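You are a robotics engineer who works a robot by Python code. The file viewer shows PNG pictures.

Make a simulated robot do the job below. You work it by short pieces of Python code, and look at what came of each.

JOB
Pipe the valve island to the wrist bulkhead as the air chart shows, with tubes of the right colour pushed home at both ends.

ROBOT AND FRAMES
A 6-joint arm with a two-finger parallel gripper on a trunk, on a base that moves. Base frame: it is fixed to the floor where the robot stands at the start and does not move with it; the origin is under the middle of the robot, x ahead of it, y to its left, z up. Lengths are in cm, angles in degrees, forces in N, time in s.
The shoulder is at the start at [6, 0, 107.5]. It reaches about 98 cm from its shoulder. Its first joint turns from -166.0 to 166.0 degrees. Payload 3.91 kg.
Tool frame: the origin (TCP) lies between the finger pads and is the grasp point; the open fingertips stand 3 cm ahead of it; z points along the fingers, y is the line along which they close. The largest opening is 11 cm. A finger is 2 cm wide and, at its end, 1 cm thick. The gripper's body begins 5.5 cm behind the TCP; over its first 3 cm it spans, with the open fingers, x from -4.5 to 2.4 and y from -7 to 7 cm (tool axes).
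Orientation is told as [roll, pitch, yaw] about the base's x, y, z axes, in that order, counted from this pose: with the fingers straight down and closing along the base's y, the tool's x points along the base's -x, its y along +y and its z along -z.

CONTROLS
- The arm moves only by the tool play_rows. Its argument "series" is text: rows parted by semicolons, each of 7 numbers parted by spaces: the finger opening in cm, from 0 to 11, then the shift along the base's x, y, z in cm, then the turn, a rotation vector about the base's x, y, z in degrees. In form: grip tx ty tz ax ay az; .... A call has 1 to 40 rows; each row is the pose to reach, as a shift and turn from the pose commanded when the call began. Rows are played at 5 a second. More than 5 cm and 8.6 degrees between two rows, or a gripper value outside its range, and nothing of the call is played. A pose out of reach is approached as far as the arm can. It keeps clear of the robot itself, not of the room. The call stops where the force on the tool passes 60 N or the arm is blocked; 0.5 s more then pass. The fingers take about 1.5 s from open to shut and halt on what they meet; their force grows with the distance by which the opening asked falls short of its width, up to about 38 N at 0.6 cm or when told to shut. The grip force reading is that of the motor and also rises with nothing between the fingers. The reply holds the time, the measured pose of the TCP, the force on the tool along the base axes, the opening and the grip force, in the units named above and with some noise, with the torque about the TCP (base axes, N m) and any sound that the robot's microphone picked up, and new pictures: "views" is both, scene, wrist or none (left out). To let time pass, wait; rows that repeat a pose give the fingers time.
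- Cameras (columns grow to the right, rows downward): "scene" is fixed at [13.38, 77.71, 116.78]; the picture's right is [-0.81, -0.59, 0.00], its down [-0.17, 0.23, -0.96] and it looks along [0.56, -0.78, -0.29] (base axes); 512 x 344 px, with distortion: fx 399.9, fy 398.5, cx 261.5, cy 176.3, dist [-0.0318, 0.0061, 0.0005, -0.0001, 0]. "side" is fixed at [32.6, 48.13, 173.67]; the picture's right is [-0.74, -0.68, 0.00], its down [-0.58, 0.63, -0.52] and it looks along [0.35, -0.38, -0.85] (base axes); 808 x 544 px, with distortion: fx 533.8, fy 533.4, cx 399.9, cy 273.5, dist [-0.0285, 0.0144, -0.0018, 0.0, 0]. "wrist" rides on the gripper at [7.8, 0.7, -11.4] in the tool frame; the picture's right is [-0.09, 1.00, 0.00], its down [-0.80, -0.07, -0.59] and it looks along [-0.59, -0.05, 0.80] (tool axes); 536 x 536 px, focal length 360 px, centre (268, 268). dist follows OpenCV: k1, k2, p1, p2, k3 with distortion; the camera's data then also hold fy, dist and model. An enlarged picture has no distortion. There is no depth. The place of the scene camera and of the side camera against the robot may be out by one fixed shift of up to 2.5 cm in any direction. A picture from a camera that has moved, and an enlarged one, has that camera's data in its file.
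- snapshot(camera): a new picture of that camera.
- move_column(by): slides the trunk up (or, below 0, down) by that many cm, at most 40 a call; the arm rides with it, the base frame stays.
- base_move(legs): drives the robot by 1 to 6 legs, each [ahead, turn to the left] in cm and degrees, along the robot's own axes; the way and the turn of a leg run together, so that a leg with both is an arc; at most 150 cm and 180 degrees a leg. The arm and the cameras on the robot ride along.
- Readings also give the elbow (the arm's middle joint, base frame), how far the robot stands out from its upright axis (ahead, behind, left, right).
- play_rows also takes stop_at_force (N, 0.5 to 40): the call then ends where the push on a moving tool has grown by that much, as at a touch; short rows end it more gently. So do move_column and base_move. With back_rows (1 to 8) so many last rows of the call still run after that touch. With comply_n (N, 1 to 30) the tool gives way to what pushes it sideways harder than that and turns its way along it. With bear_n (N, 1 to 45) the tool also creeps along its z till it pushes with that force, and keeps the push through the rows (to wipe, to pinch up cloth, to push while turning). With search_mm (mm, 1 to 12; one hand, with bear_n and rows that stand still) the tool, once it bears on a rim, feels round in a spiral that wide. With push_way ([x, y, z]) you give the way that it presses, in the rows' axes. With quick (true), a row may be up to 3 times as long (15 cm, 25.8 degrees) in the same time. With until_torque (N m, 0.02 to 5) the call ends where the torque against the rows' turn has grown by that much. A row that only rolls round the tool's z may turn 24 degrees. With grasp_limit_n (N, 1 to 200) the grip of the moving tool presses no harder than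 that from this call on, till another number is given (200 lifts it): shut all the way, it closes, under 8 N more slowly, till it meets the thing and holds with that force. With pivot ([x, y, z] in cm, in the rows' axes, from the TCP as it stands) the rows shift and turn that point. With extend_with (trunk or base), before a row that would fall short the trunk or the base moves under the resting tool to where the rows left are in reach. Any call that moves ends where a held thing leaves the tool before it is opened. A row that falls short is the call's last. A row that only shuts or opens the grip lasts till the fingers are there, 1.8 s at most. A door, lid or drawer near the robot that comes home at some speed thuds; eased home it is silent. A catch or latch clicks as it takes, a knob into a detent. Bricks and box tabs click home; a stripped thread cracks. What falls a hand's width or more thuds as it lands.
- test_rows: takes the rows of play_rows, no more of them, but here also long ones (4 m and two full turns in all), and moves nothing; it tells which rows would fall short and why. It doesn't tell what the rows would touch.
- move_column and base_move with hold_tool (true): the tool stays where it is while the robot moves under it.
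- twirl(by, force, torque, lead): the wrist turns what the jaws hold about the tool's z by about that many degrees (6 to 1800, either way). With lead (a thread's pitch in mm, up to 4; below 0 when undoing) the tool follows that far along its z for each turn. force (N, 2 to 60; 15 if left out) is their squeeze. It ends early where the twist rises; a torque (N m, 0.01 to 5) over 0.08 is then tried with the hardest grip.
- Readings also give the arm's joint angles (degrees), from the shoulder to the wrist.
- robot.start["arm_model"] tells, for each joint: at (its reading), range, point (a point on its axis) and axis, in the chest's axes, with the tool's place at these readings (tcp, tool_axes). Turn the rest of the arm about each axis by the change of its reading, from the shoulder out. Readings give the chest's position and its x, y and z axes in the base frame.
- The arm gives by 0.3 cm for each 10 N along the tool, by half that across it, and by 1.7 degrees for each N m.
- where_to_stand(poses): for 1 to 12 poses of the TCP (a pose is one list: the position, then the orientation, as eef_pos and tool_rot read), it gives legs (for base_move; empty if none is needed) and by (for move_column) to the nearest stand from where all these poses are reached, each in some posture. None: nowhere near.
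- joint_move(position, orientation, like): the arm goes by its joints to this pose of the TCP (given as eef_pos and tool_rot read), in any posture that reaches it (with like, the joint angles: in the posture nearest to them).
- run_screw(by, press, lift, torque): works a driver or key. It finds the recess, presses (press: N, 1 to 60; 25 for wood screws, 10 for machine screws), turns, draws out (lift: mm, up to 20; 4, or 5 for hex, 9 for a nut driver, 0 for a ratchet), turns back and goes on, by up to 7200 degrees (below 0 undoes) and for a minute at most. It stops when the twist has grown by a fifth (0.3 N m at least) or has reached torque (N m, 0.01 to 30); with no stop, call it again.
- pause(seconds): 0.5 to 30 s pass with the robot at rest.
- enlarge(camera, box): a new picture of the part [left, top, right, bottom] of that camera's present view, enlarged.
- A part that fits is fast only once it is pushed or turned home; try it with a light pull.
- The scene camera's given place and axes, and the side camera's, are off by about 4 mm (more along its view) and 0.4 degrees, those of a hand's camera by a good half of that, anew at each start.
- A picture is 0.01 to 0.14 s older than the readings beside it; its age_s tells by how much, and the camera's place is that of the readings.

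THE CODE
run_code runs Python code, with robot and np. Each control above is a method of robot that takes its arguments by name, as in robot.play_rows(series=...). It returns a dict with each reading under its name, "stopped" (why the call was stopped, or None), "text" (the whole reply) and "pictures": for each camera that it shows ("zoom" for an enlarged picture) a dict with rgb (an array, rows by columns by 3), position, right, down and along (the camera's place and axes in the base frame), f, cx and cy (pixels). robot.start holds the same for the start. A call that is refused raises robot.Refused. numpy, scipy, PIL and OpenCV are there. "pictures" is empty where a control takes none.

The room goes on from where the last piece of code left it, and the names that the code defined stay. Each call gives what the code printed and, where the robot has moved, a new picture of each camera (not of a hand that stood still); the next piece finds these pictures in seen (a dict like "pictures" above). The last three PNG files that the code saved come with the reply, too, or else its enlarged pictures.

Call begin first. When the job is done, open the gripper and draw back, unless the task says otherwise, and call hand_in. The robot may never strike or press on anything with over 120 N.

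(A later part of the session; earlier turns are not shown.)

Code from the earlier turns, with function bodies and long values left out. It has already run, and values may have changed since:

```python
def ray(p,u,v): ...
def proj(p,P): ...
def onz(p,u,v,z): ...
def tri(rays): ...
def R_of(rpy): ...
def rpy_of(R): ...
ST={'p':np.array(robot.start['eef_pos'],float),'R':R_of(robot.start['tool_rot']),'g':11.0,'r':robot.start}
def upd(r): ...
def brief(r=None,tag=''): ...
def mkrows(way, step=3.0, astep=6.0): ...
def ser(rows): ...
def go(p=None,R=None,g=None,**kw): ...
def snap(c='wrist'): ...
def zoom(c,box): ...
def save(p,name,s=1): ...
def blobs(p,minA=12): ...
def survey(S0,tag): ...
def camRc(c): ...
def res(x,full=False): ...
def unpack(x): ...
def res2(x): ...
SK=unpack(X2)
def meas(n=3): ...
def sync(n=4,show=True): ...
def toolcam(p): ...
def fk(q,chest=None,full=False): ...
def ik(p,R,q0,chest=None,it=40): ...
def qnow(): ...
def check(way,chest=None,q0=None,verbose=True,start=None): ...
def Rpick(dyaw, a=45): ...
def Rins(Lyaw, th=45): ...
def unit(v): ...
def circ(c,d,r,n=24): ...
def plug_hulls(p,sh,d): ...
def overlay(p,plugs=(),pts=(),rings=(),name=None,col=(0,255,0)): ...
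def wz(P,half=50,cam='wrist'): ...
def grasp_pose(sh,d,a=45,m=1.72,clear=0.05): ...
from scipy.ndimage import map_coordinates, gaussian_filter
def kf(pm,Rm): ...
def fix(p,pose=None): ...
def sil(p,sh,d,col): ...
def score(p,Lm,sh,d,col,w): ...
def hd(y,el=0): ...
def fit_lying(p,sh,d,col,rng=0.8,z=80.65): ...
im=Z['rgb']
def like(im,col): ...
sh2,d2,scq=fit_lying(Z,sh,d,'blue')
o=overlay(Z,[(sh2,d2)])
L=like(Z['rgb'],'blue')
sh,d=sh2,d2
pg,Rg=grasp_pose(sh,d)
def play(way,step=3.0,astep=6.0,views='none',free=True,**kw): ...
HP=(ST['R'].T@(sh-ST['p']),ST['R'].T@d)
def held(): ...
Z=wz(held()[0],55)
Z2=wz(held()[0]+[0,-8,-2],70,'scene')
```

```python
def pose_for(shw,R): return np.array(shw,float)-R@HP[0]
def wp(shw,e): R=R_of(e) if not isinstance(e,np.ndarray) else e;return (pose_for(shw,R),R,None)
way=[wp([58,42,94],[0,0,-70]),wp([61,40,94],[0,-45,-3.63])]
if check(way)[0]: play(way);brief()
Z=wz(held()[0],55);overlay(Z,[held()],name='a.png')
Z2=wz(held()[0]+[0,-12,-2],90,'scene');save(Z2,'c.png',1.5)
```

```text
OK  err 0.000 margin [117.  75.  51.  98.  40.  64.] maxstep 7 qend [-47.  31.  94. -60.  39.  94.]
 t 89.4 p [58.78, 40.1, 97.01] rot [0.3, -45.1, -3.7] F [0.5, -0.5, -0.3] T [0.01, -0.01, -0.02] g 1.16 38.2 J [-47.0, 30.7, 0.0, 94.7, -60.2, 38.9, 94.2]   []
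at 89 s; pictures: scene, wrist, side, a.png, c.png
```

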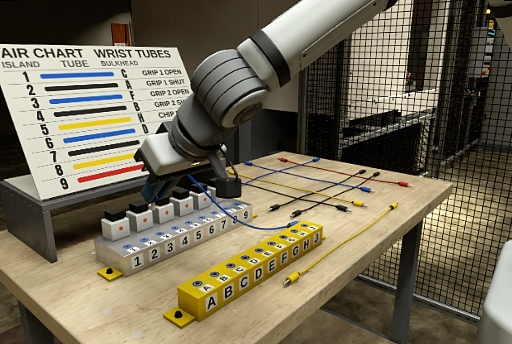

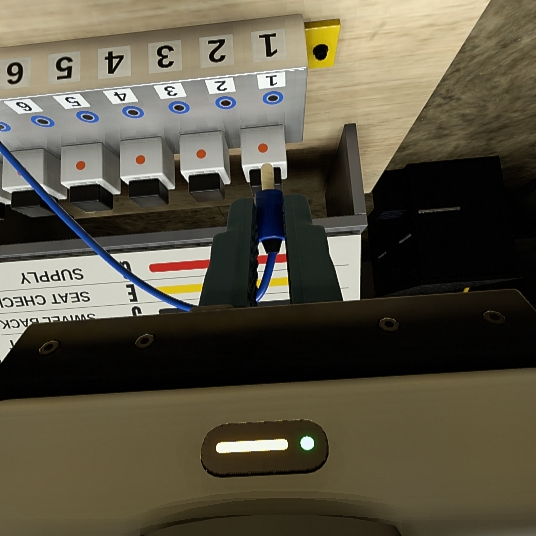

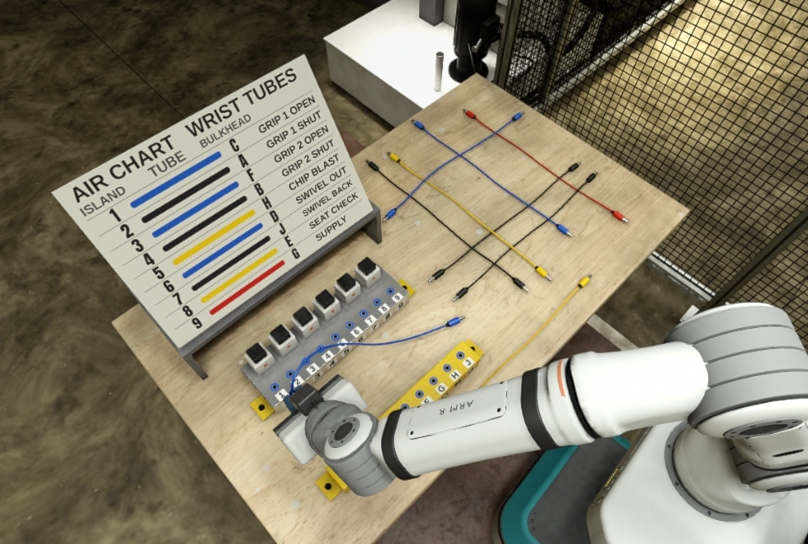

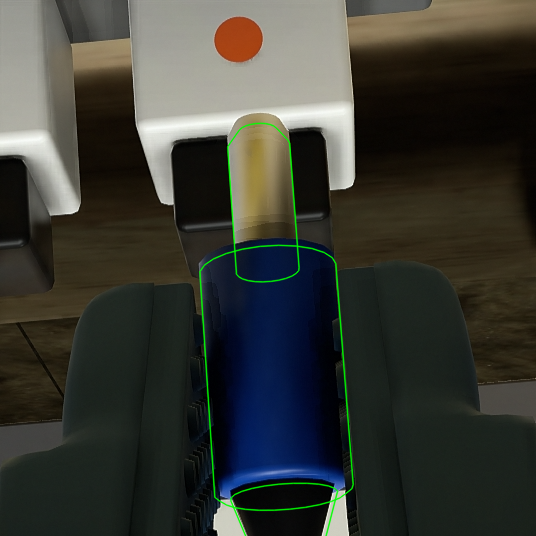

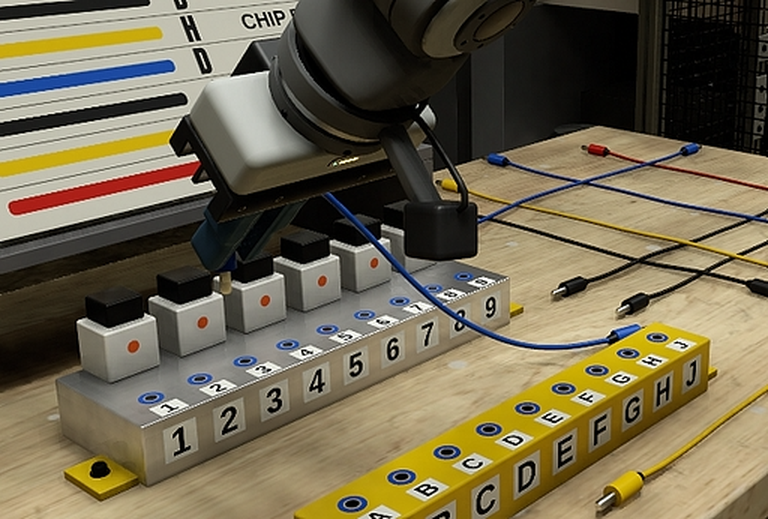

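```python
for k in SK: SK[k][2]=84.0
HP=(HP[0]+0.06*HP[1],HP[1])
Ri=R_of([0,-45,-3.63]);K='1'
way=[wp(SK[K]+[-1,0,6],Ri),wp(SK[K]+[0,0,1.9],Ri)]
if check(way)[0]: play(way,step=1.5);brief()
Z=wz(SK[K]+[0,0,1],55);overlay(Z,[held()],rings=[SK[K]],name='a.png')
Z2=wz(SK[K]+[0,0,2],29,'scene');save(Z2,'b.png',1.5)
Z3=wz(SK[K]+[0,0,2],45,'side');save(Z3,'c.png')
```

```text
OK  err 0.000 margin [117.  74.  52. 100.  76.  76.] maxstep 3 qend [-42.  44.  85. -64.  34.  96.]
 t 91.7 p [66.39, 40.18, 89.16] rot [0.4, -45.1, -3.7] F [-0.2, -0.7, -0.2] T [0.02, 0.03, -0.01] g 1.16 37.6 J [-41.8, 43.6, 0.0, 85.2, -64.8, 33.7, 96.0]   []
at 94 s; pictures: scene, wrist, side, a.png, b.png, c.png
```

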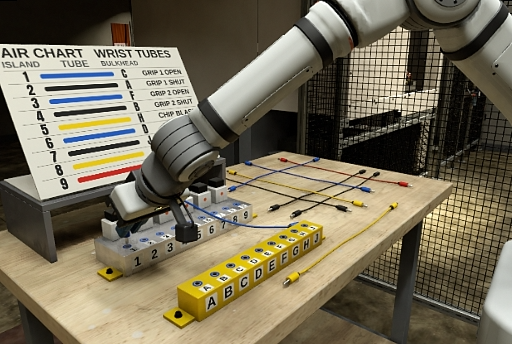

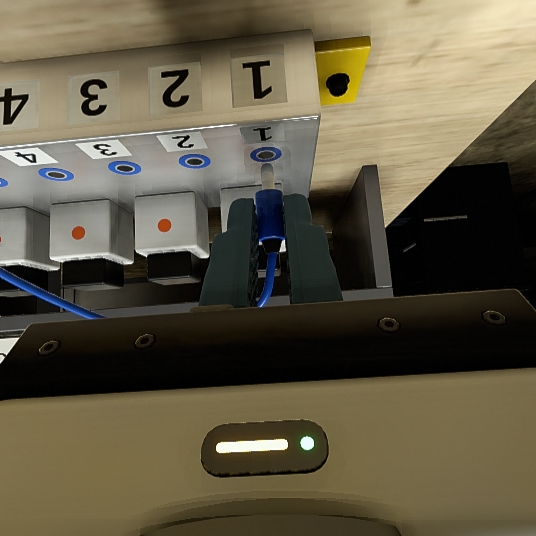

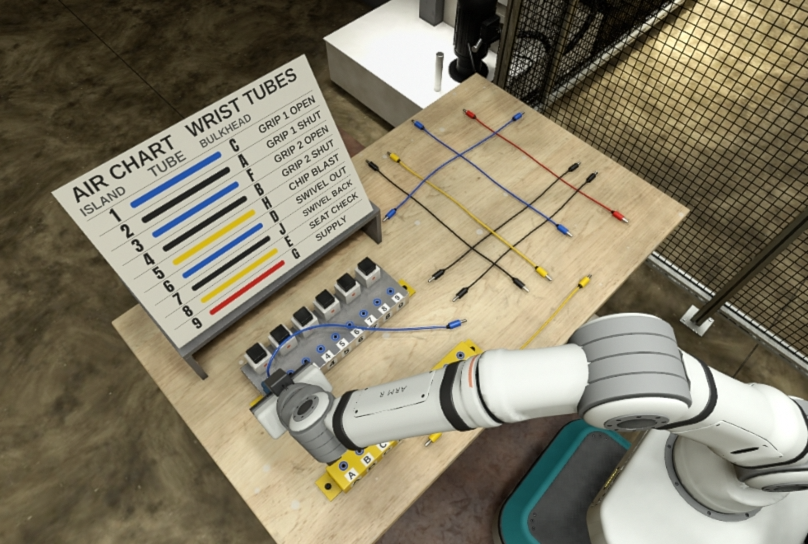

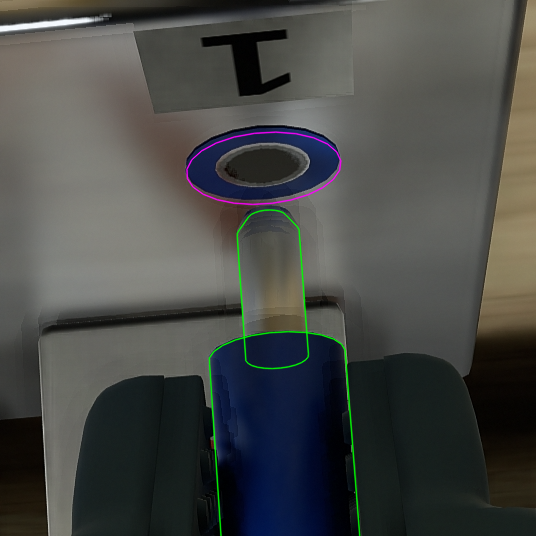

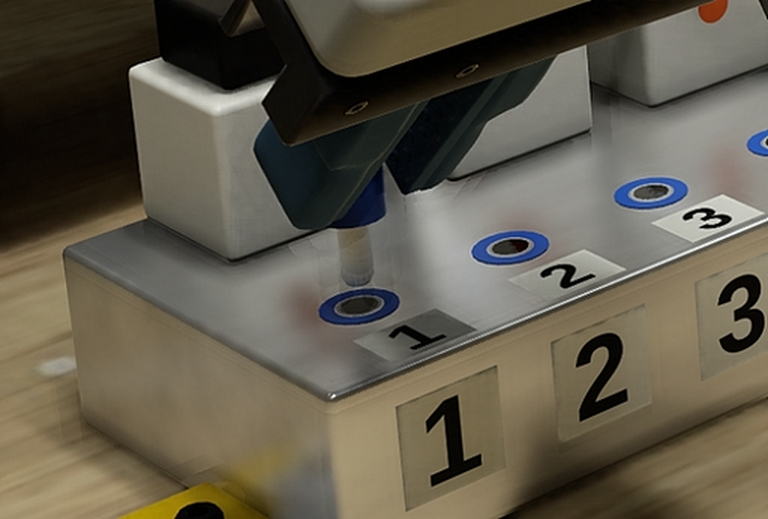

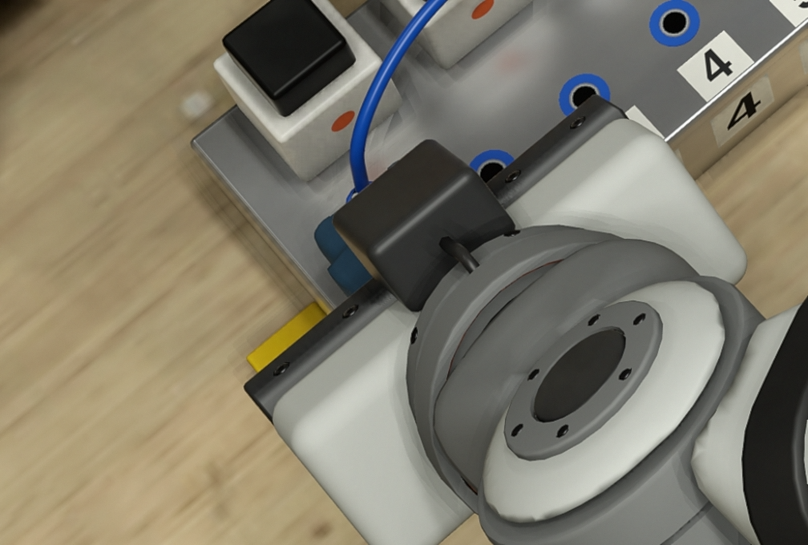

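```python
def depth(K):
    r=ST['r'];return (np.array(r['eef_pos'])+R_of(r['tool_rot'])@HP[0]-SK[K])
for hgt,F in [(1.1,5),(0.6,6),(0.3,8)]:
    r=go(pose_for(SK[K]+[0,0,hgt],Ri),step=0.1,stop_at_force=F,free=False);print(hgt,depth(K),r['wrist_force'],r['ft_torque'],r['stopped'])
    if r['stopped']: break
print(r['text'])
Z=wz(SK[K]+[0,0,1],55);overlay(Z,[held()],rings=[SK[K]],name='a.png')
```

```text
1.1 [ 0.02 -0.02  1.22] [0.9, 0.0, 1.2] [0.04, -0.03, 0.03] None
0.6 [0.01 0.07 0.77] [0.8, -0.7, 3.3] [-0.02, -0.11, -0.05] None
0.3 [-0.12 -0.    0.58] [0.0, 0.2, 5.9] [-0.05, -0.13, -0.02] None
time_s: 100.6
eef_pos: [66.37, 40.21, 87.76]
tool_rot: [-0.2, -45.3, -3.3]
wrist_force: [0.0, 0.2, 5.9]
ft_torque: [-0.05, -0.13, -0.02]
grip_width: 1.16
grip_force: 38.3
joint angles: [-41.8, 45.0, 0.0, 85.0, -66.5, 33.5, 97.9]
elbow: [29.03, 20.85, 122.95]
joints allow a turn about the tool's z of: [70.0, -270.0]
trunk travel left (down, up): [-40.0, 21.0]
robot x, y, heading: [-0.02, -0.16, 0.2]
stands out: [69.4, 26.0, 46.4, 26.3]
chest position: [-0.02, 0.01, 97.54]
chest axes: [[1.0, 0.0001, 0.0003], [-0.0001, 1.0, 0.0002], [-0.0003, -0.0002, 1.0]]
at 101 s; pictures: scene, wrist, side, a.png
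```

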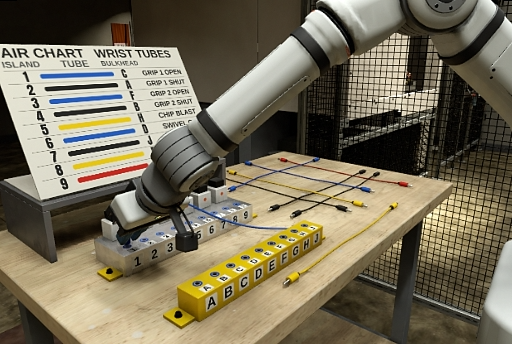

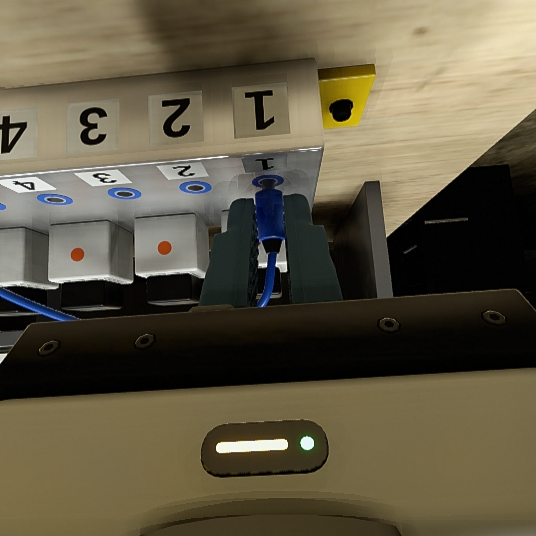

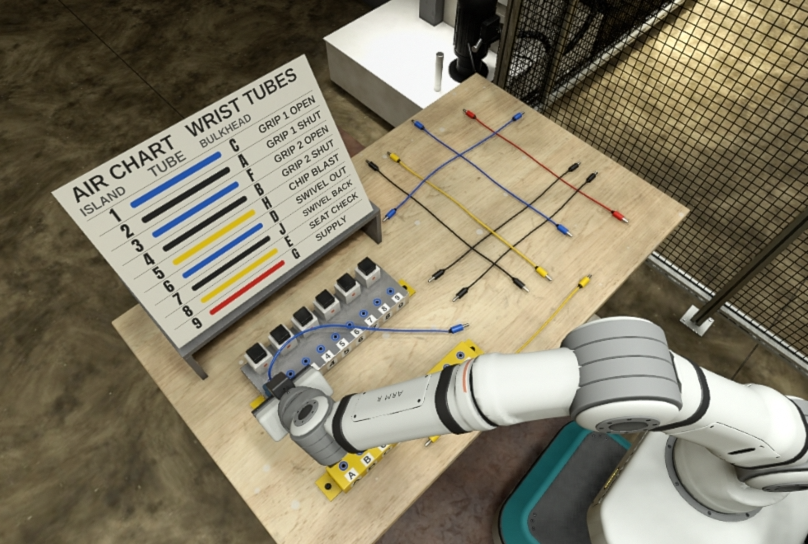

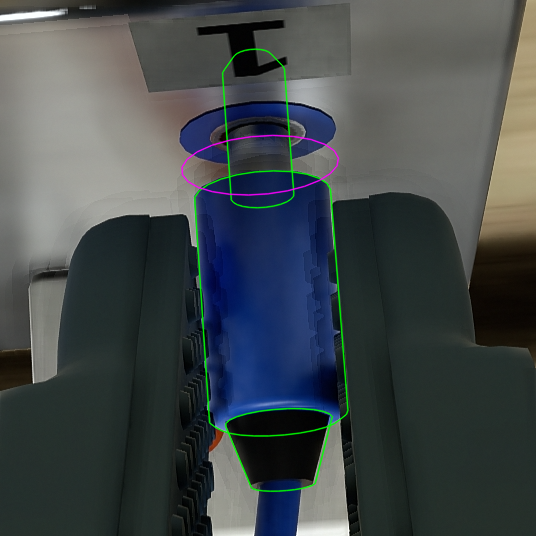

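```python
def extra(r): return [l for l in r['text'].split('\n') if any(w in l.lower() for w in ('click','sound','heard','thud','snap','crack'))]
for hgt in [0.0,-0.25,-0.5,-0.75,-1.0]:
    r=go(pose_for(SK[K]+[0,0,hgt],Ri),step=0.1,free=False);print(hgt,depth(K),r['wrist_force'],r['ft_torque'],r['stopped'],extra(r))
    if r['stopped'] or r['wrist_force'][2]>22: break
Z=wz(SK[K]+[0,0,1],55);overlay(Z,[held()],rings=[SK[K]],name='a.png')
```

```text
0.0 [-0.04 -0.03  0.52] [-0.3, -1.3, 9.0] [-0.04, -0.25, -0.03] None []
-0.25 [0.03 0.02 0.52] [1.0, -1.0, 10.8] [-0.05, -0.22, 0.01] None []
-0.5 [ 0.03 -0.06  0.21] [0.6, -0.8, 10.2] [-0.06, -0.23, -0.01] None ['heard: snap']
-0.75 [ 0.01 -0.09 -0.11] [0.6, -1.2, 13.0] [-0.1, -0.24, -0.01] None []
-1.0 [ 0.01 -0.09 -0.11] [-0.2, -2.0, 16.6] [-0.03, -0.29, 0.01] None []
at 107 s; pictures: scene, wrist, side, a.png
```

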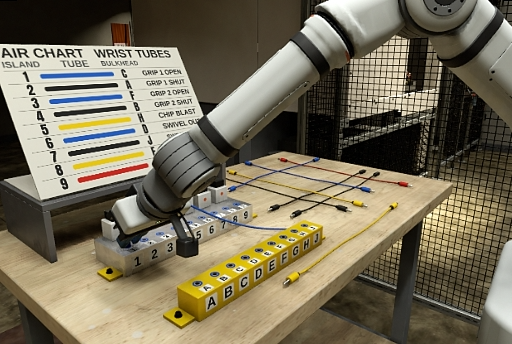

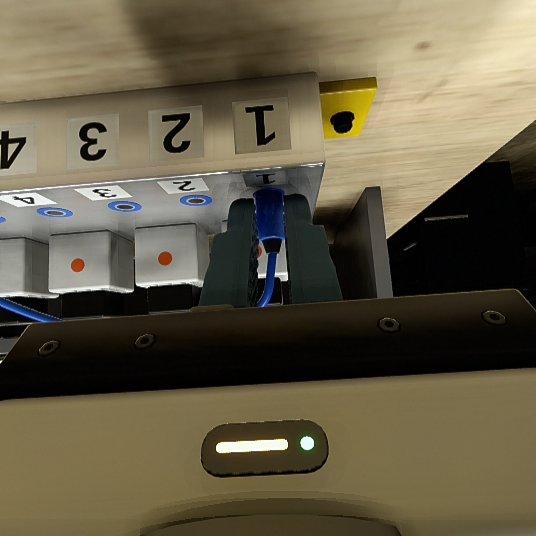

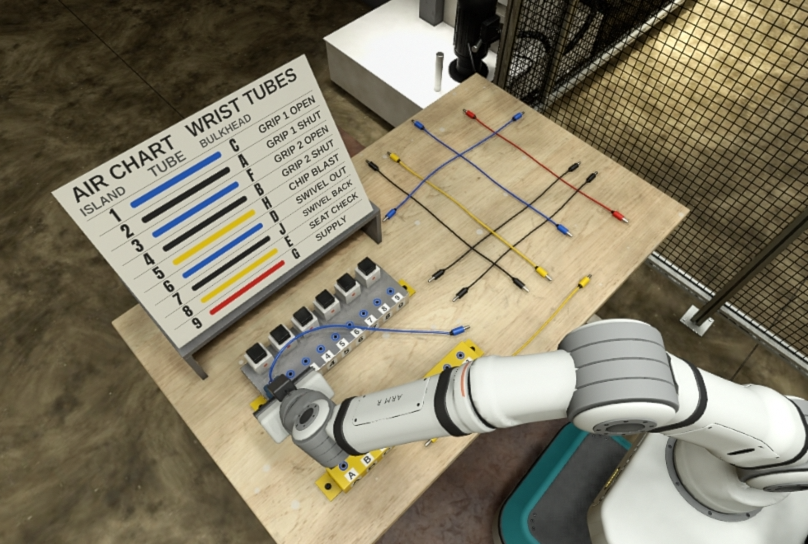

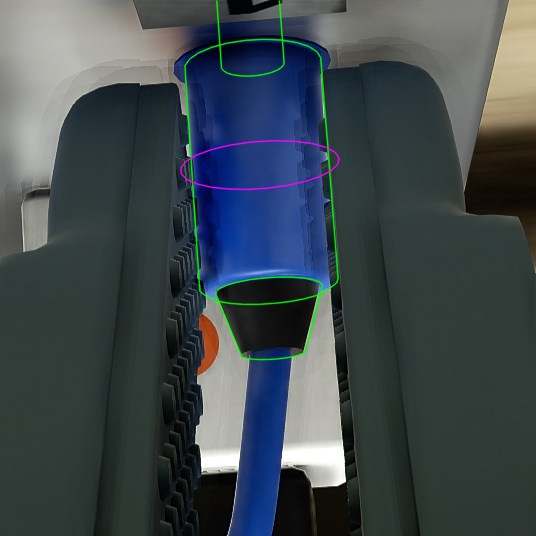

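```python
for hgt in [-0.1,0.15,-0.85,-0.15]:
    r=go(pose_for(SK[K]+[0,0,hgt],Ri),step=0.2,free=False);print(hgt,depth(K),r['wrist_force'],r['ft_torque'],r['stopped'],extra(r))
go(g=2.1,free=False);go(g=2.1,free=False);brief()
p0=ST['p'].copy();go(p0-Ri[:,2]*3,step=0.7);brief()
Z=wz(SK[K]+[0,0,1],55);overlay(Z,[(SK[K],np.array([0,0,-1.]))],rings=[SK[K]],name='a.png')
play([(p0-Ri[:,2]*10,None,None),([55,25,104],R_of([0,0,0]),None)]);brief()
Z2=wz([62,27,86],70,'scene');save(Z2,'b.png',1.5)
```

```text
-0.1 [ 0.01 -0.09 -0.11] [-0.5, -0.2, 1.3] [0.01, -0.12, -0.03] None []
0.15 [ 0.02 -0.09 -0.1 ] [0.7, -0.5, -3.1] [0.02, 0.04, -0.03] None []
-0.85 [ 0.   -0.09 -0.11] [0.0, -1.1, 11.0] [-0.04, -0.21, -0.01] None []
-0.15 [ 0.02 -0.09 -0.11] [0.0, -0.3, 1.6] [-0.02, -0.07, -0.07] None []
 t 112.5 p [66.44, 40.14, 87.12] rot [-0.2, -45.1, -3.4] F [-0.3, 1.2, -0.3] T [0.04, -0.01, 0.01] g 2.07 0.1 J [-41.8, 45.5, 0.0, 85.1, -67.2, 33.3, 98.9]   []
 t 114.0 p [64.32, 40.39, 89.19] rot [-0.2, -45.1, -3.4] F [0.1, -0.5, -0.7] T [0.03, -0.03, -0.02] g 2.07 0.1 J [-43.3, 41.9, 0.0, 88.4, -66.5, 34.4, 99.1]   []
 t 116.7 p [54.98, 25.14, 104.01] rot [0.0, -0.2, 0.4] F [-0.2, 0.7, -0.6] T [0.0, -0.02, -0.01] g 2.07 0.0 J [-27.0, 22.4, 0.0, 86.6, 0.1, 70.9, 26.6]   []
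at 117 s; pictures: scene, wrist, side, a.png, b.png
```

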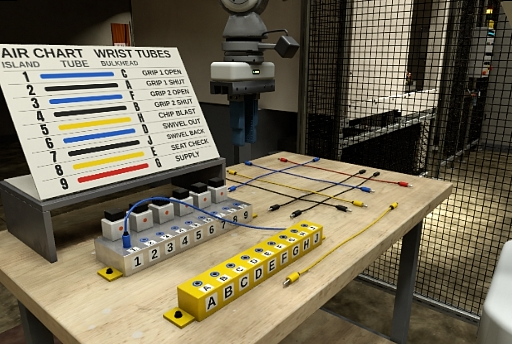

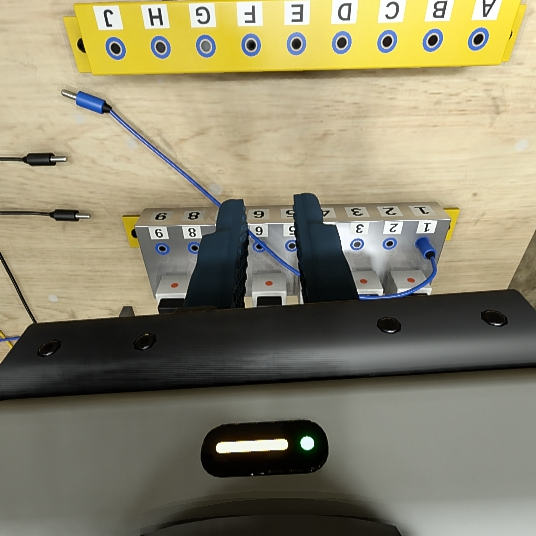

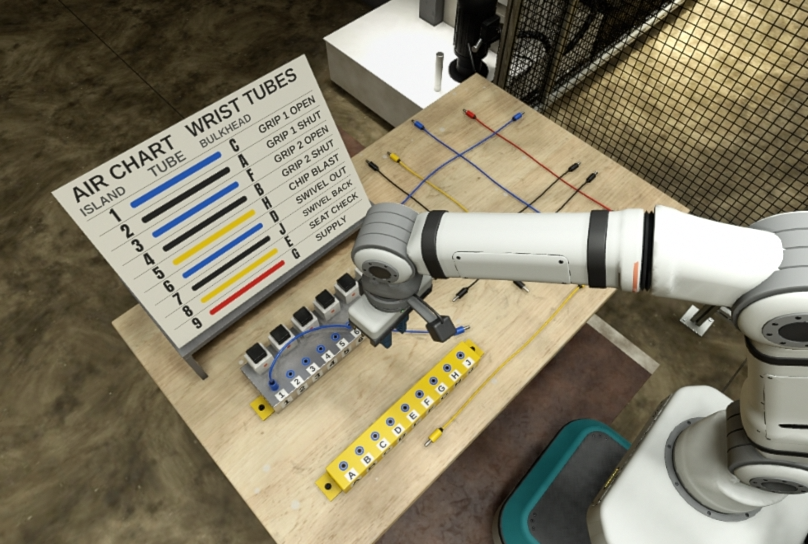

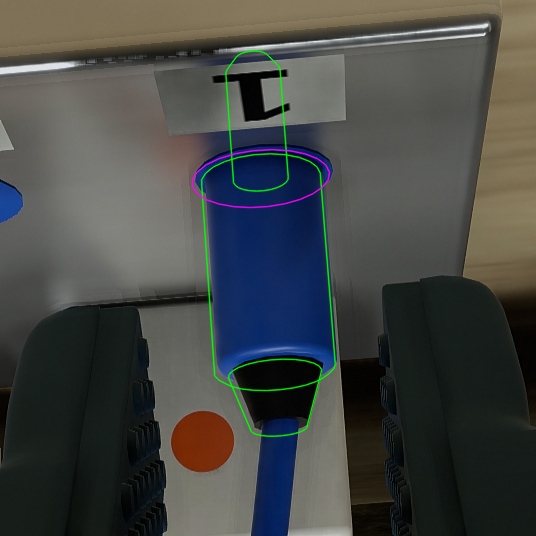

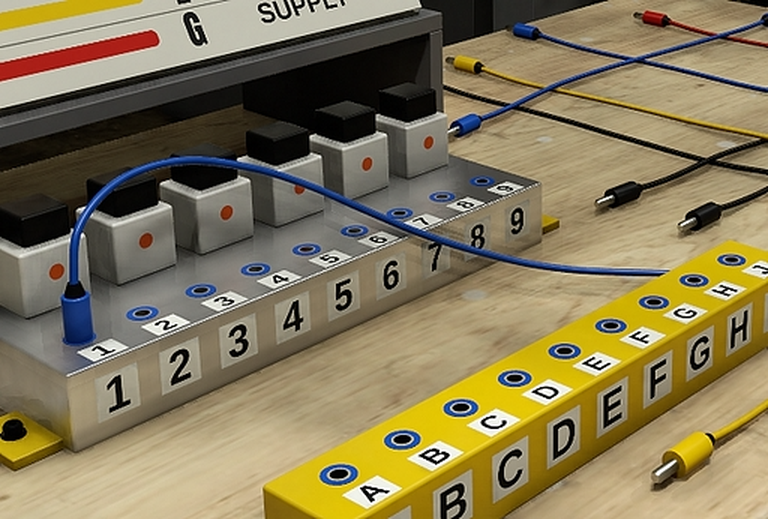

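```python
def rough(p,tip,back,z=80.65):
    a=onz(p,*tip,z);b=onz(p,*back,z);d=unit(a-b);return a-1.4*d,d
PW=fix(snap());sh,d=rough(PW,(62,92),(110,109));print(sh,d)
def pregrasp(sh,d,col,via=(),a=45,g=2.6,h=4,rng=0.8,name='a.png',up=12):
    pg,Rg=grasp_pose(sh,d,a)
    way=list(via)+[(pg+[0,0,up],Rg,g),(pg+[0,0,h],Rg,g)]
    ok,_=check(way+[(pg,Rg,None)])
    if not ok: raise Exception('path')
    r=play(way)
    if r['stopped']: raise Exception('stopped')
    Z=wz(sh-0.7*d,55);s2,d2,sc=fit_lying(Z,sh,d,col,rng);print('fit',s2,d2,'score %.2f'%sc,'moved',s2-sh)
    overlay(Z,[(s2,d2)],name=name);return s2,d2,sc
sh,d,sc=pregrasp(sh,d,'blue')
```

```text
[52.43  8.26 80.65] [-0.43 -0.9   0.  ]
OK  err 0.000 margin [137.  72.  55. 136.  23. 140.] maxstep 3 qend [-24.  46.  92. -28.  80. -26.]
fit [52.66  8.39 80.65] [-0.44 -0.9   0.  ] score 0.68 moved [0.23 0.13 0.  ]
at 120 s; pictures: scene, wrist, side, a.png
```

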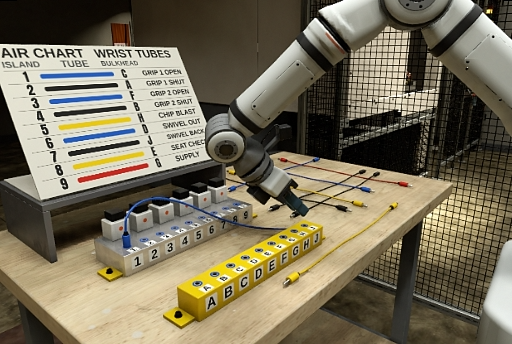

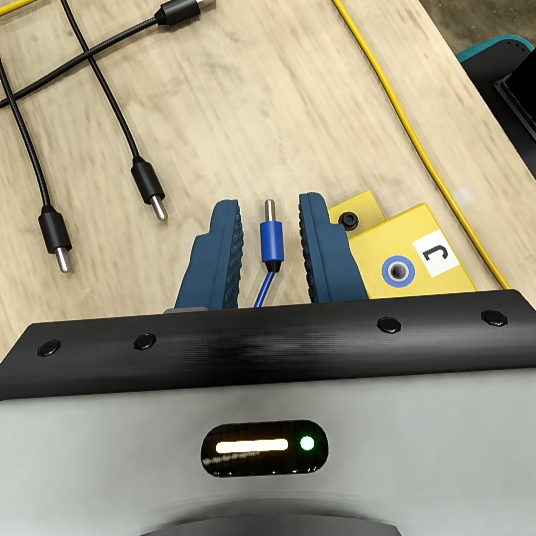

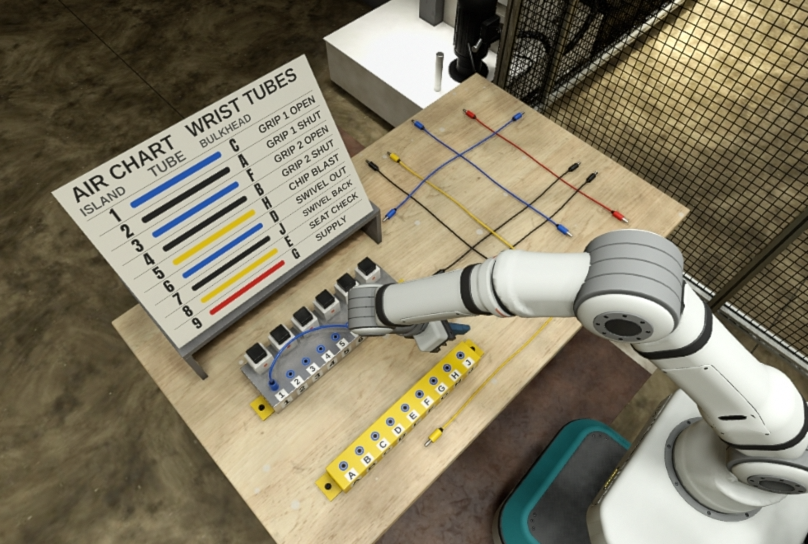

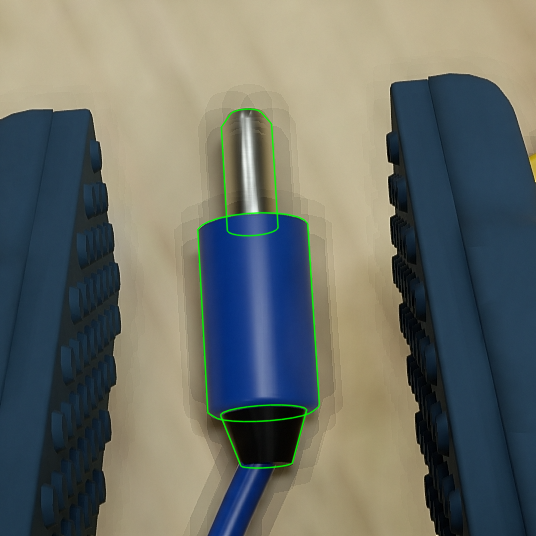

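```python
def grab(sh,d,a=45,g=2.2,lift=(0,0,6),name='a.png',m=1.72):
    global HP
    pg,Rg=grasp_pose(sh,d,a,m=m)
    r=go(pg+[0,0,1.5],Rg,g,step=1.0,stop_at_force=4)
    if r['stopped']: raise Exception('early touch %s'%(ST['p']-pg))
    r=go(pg+[0,0,-0.02],step=0.25,stop_at_force=4,free=False)
    if r['stopped']:
        print('touch',ST['p']-pg,r['wrist_force'])
        if ST['p'][2]-pg[2]>0.2: raise Exception('early touch')
    go(g=0,free=False);r=go(g=0,free=False);print('grip',r['grip_width'],r['grip_force'],r['wrist_force'])
    s=ST['R'].T@(sh-ST['p']);s[1]=0;dd=ST['R'].T@d;dd[1]=0;HP=(s+0.04*unit(dd),unit(dd))
    r=go(ST['p']+np.array(lift),step=1.0);print('lifted',r['grip_width'],r['wrist_force'],r['stopped'],HP)
    Z=wz(held()[0]-0.7*held()[1],55);overlay(Z,[held()],name=name);return Z
Z=grab(sh,d,lift=(0,1,8))
```

```text
grip 1.14 38.3 [-0.1, 0.3, -0.2]
lifted 1.09 [0.0, 0.0, -0.1] None (array([0.68, 0.  , 3.81]), array([0.71, 0.  , 0.71]))
at 127 s; pictures: scene, wrist, side, a.png
```

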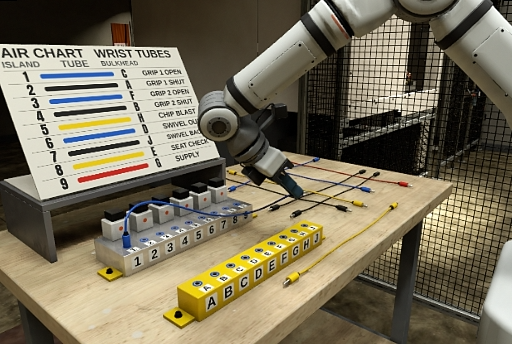

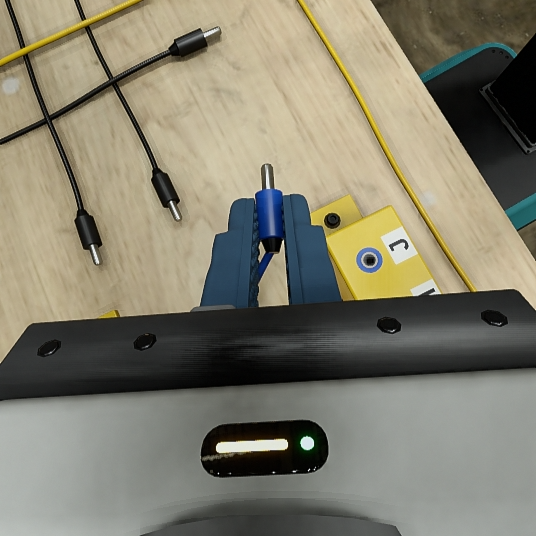

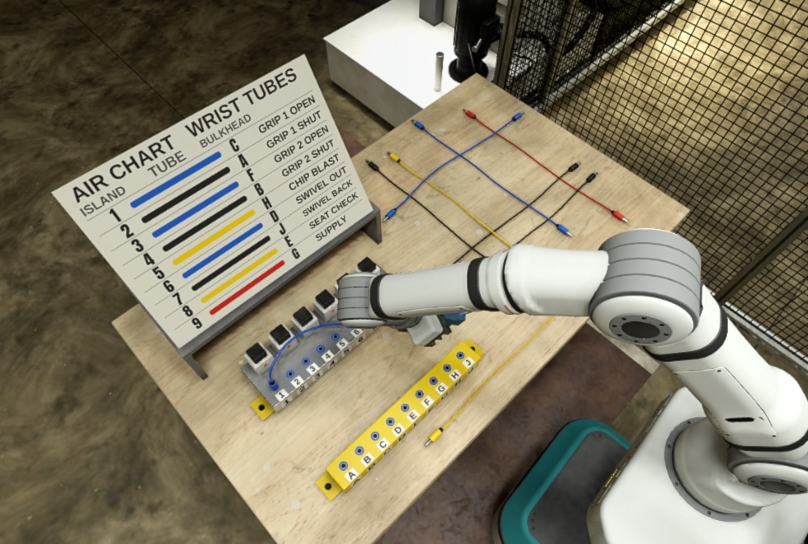

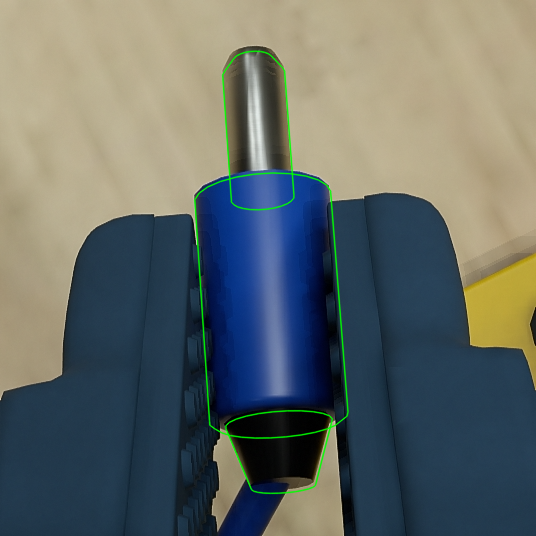

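```python
def hover(K,Ri,via=(),h=1.9,name='a.png',up=6,**kw):
    way=list(via)+[wp(SK[K]+[0,0,up],Ri)]
    ok,_=check(way+[wp(SK[K]+[0,0,-1],Ri)])
    if not ok: raise Exception('path')
    r=play(way,step=2.0,**kw)
    if r['stopped']: raise Exception('stopped')
    r=play([wp(SK[K]+[0,0,h],Ri)],step=1.0,stop_at_force=4);brief()
    Z=wz(SK[K]+[0,0,1.3],55);overlay(Z,[held()],rings=[SK[K]],name=name);return Z
K='C'
Z=hover(K,Ri,[wp([51,22,94],[0,5,40])])
```

```text
OK  err 0.000 margin [112.  78.  27.  76.  26.  38.] maxstep 11 qend [-52.  29. 120. -88.  36. 134.]
 t 133.1 p [48.02, 34.43, 88.98] rot [-0.3, -45.2, -3.4] F [-0.4, 0.5, 0.0] T [-0.03, -0.04, 0.01] g 1.09 38.2 J [-52.2, 25.7, 0.0, 119.7, -82.7, 36.4, 127.1]   []
at 133 s; pictures: scene, wrist, side, a.png
```

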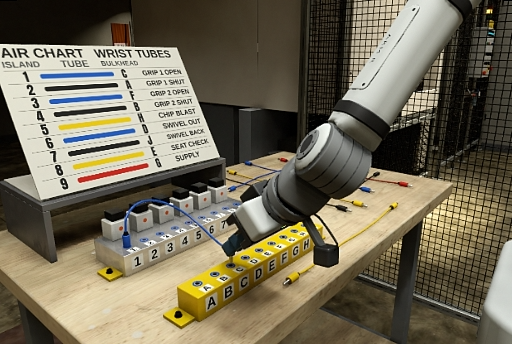

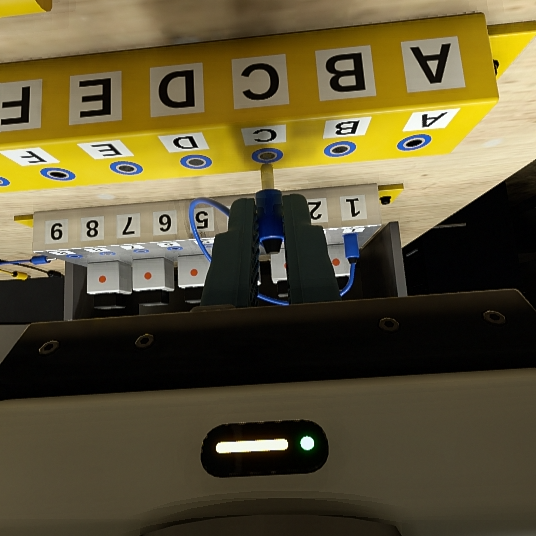

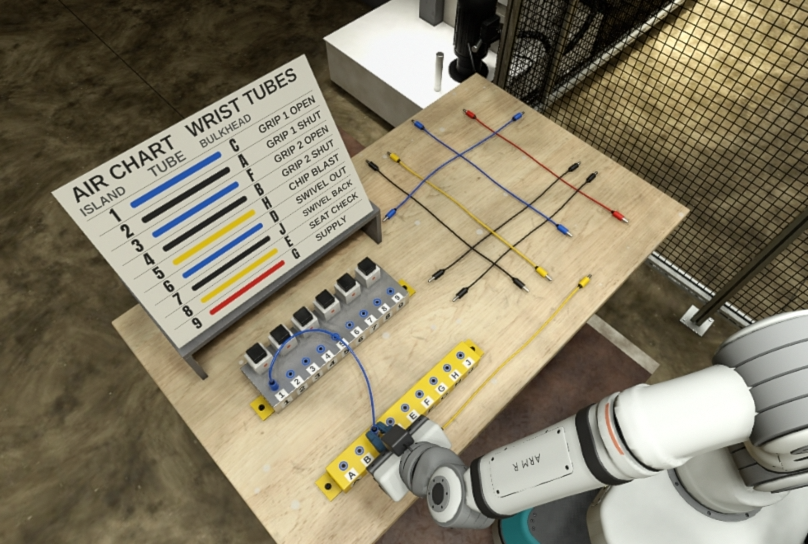

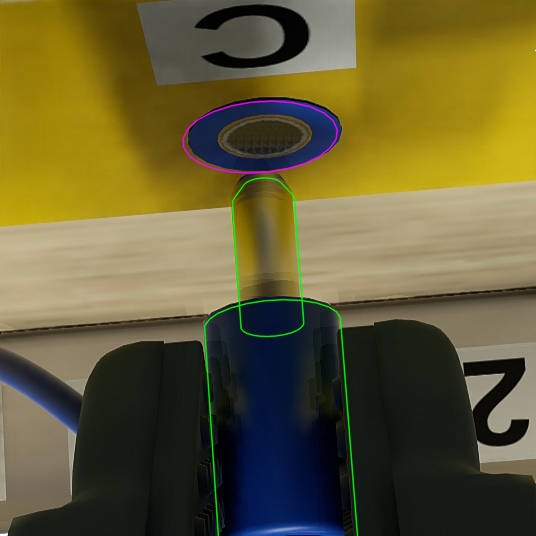

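```python
way=[wp([47,34.5,92],Ri),wp([41,36,97],Ri),wp([42,50,96],Ri),wp([48,60,93],Ri)]
if check(way)[0]: r=play(way,step=2.0,stop_at_force=5);brief()
save(snap('side'),'b.png')
Z=hover(K,Ri,[wp([49,46,90],Ri)])
```

```text
OK  err 0.000 margin [95. 73. 26. 81. 56. 45.] maxstep 4 qend [-68.  45.  70. -51.  59.  96.]
 t 149.9 p [45.8, 60.18, 96.16] rot [-0.2, -45.2, -3.4] F [-0.1, 0.4, -0.4] T [-0.02, 0.03, 0.02] g 1.09 37.6 J [-67.6, 45.2, 0.0, 70.0, -51.1, 59.7, 96.3]   []
OK  err 0.000 margin [96. 73. 27. 76. 55. 38.] maxstep 5 qend [-52.  29. 120. -88.  36. 134.]
 t 155.2 p [47.92, 34.57, 89.04] rot [-0.3, -45.1, -3.4] F [0.1, -0.5, -0.4] T [0.0, -0.02, 0.0] g 1.06 37.8 J [-52.3, 25.8, 0.0, 119.6, -82.7, 36.4, 127.0]   []
at 155 s; pictures: scene, wrist, side, b.png, a.png
```

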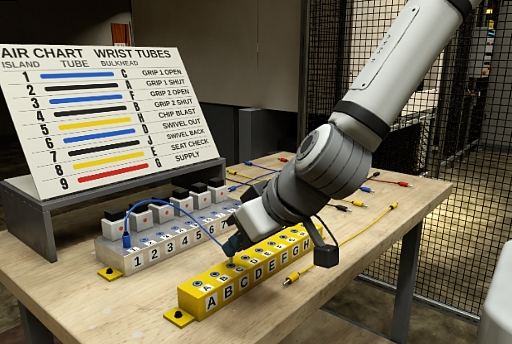

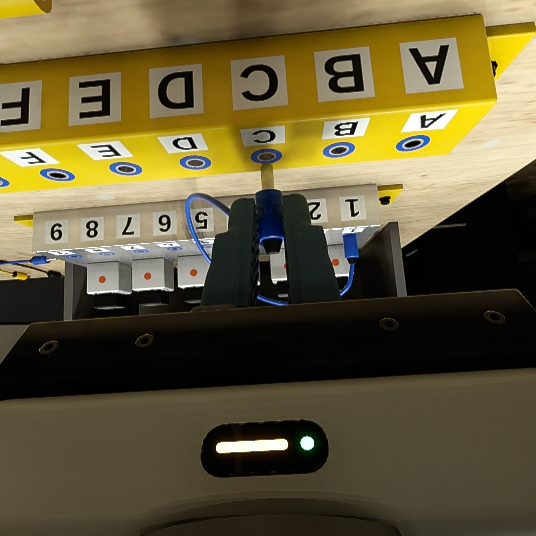

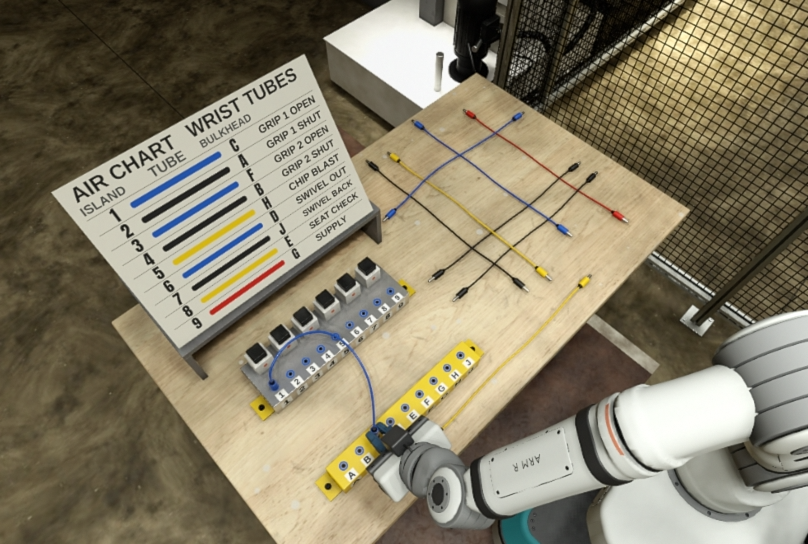

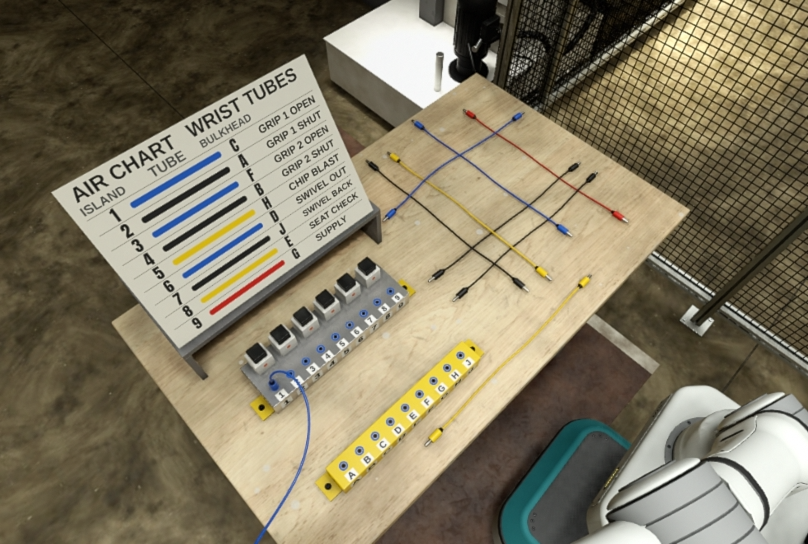

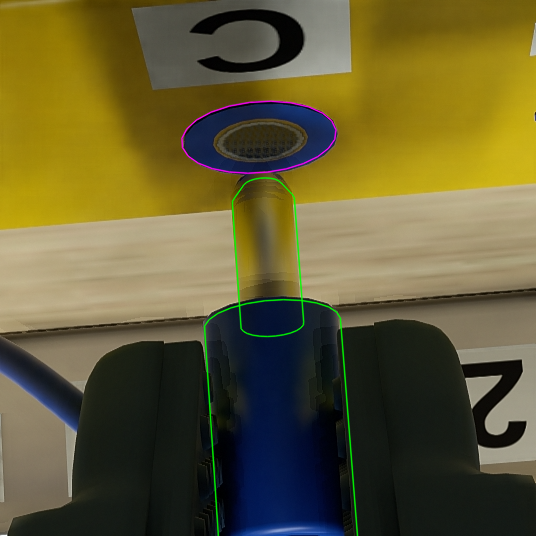

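```python
way=[wp([49,34.5,94],Ri),wp([56,38,110],Ri),wp([66,42,122],Ri)]
way2=[wp([66,56,116],Ri),wp([62,65,104],Ri),wp([52,60,96],Ri)]
if check(way+way2)[0]:
    r=play(way,step=2.0,stop_at_force=5);brief();save(snap('scene'),'b.png',1.3)
    if not r['stopped']: r=play(way2,step=2.0,stop_at_force=5);brief();save(snap('side'),'c.png')
    if not r['stopped']: Z=hover(K,Ri,[wp([49,46,91],Ri)])
```

```text
BAD err 0.230 margin [100.  22. -43.  81.  14.  45.] maxstep 21 qend [-64.  96. -41. -42. 101.  51.]
at 155 s; pictures: none, as the robot has not moved
```

```python
Rq=R_of([0,-45,30])
way=[wp([49,34.5,94],Ri),wp([56,38,110],Rq),wp([66,42,121],Rq)]
way2=[wp([64,54,113],Rq),wp([60,62,102],Rq),wp([52,60,95],Rq)]
if check(way+way2+[wp([49,46,91],Ri)])[0]:
    r=play(way,step=2.0,stop_at_force=5);brief();save(snap('scene'),'b.png',1.3)
    if not r['stopped']: r=play(way2,step=2.0,stop_at_force=5);brief();save(snap('side'),'c.png')
    if not r['stopped']: Z=hover(K,Ri,[wp([49,46,91],Ri)])
```

```text
OK  err 0.000 margin [103.  76.  27.  81.  66.  45.] maxstep 13 qend [-61.  30. 101. -62.  46. 109.]
 t 172.2 p [64.16, 40.97, 124.22] rot [0.3, -45.0, 29.9] F [1.1, 0.2, -0.8] T [-0.01, -0.02, -0.02] g 1.06 37.8 J [-36.4, 24.3, 0.0, 61.8, -5.9, 49.1, 8.5]   []
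 t 188.5 p [50.11, 58.9, 98.23] rot [0.1, -45.3, 29.9] F [-0.1, -1.0, 0.3] T [0.0, 0.01, -0.01] g 1.06 38.3 J [-58.6, 35.8, 0.0, 83.9, -48.1, 27.0, 65.9]   []
OK  err 0.000 margin [103.  82.  27.  76.  69.  38.] maxstep 7 qend [-52.  29. 120. -88.  36. 134.]
 t 193.6 p [48.15, 34.57, 89.08] rot [0.0, -44.8, -3.8] F [0.2, 0.0, -0.7] T [-0.04, 0.0, 0.01] g 1.06 38.4 J [-52.1, 25.7, 0.0, 119.5, -82.1, 36.0, 126.6]   []
at 194 s; pictures: scene, wrist, side, b.png, c.png, a.png
```

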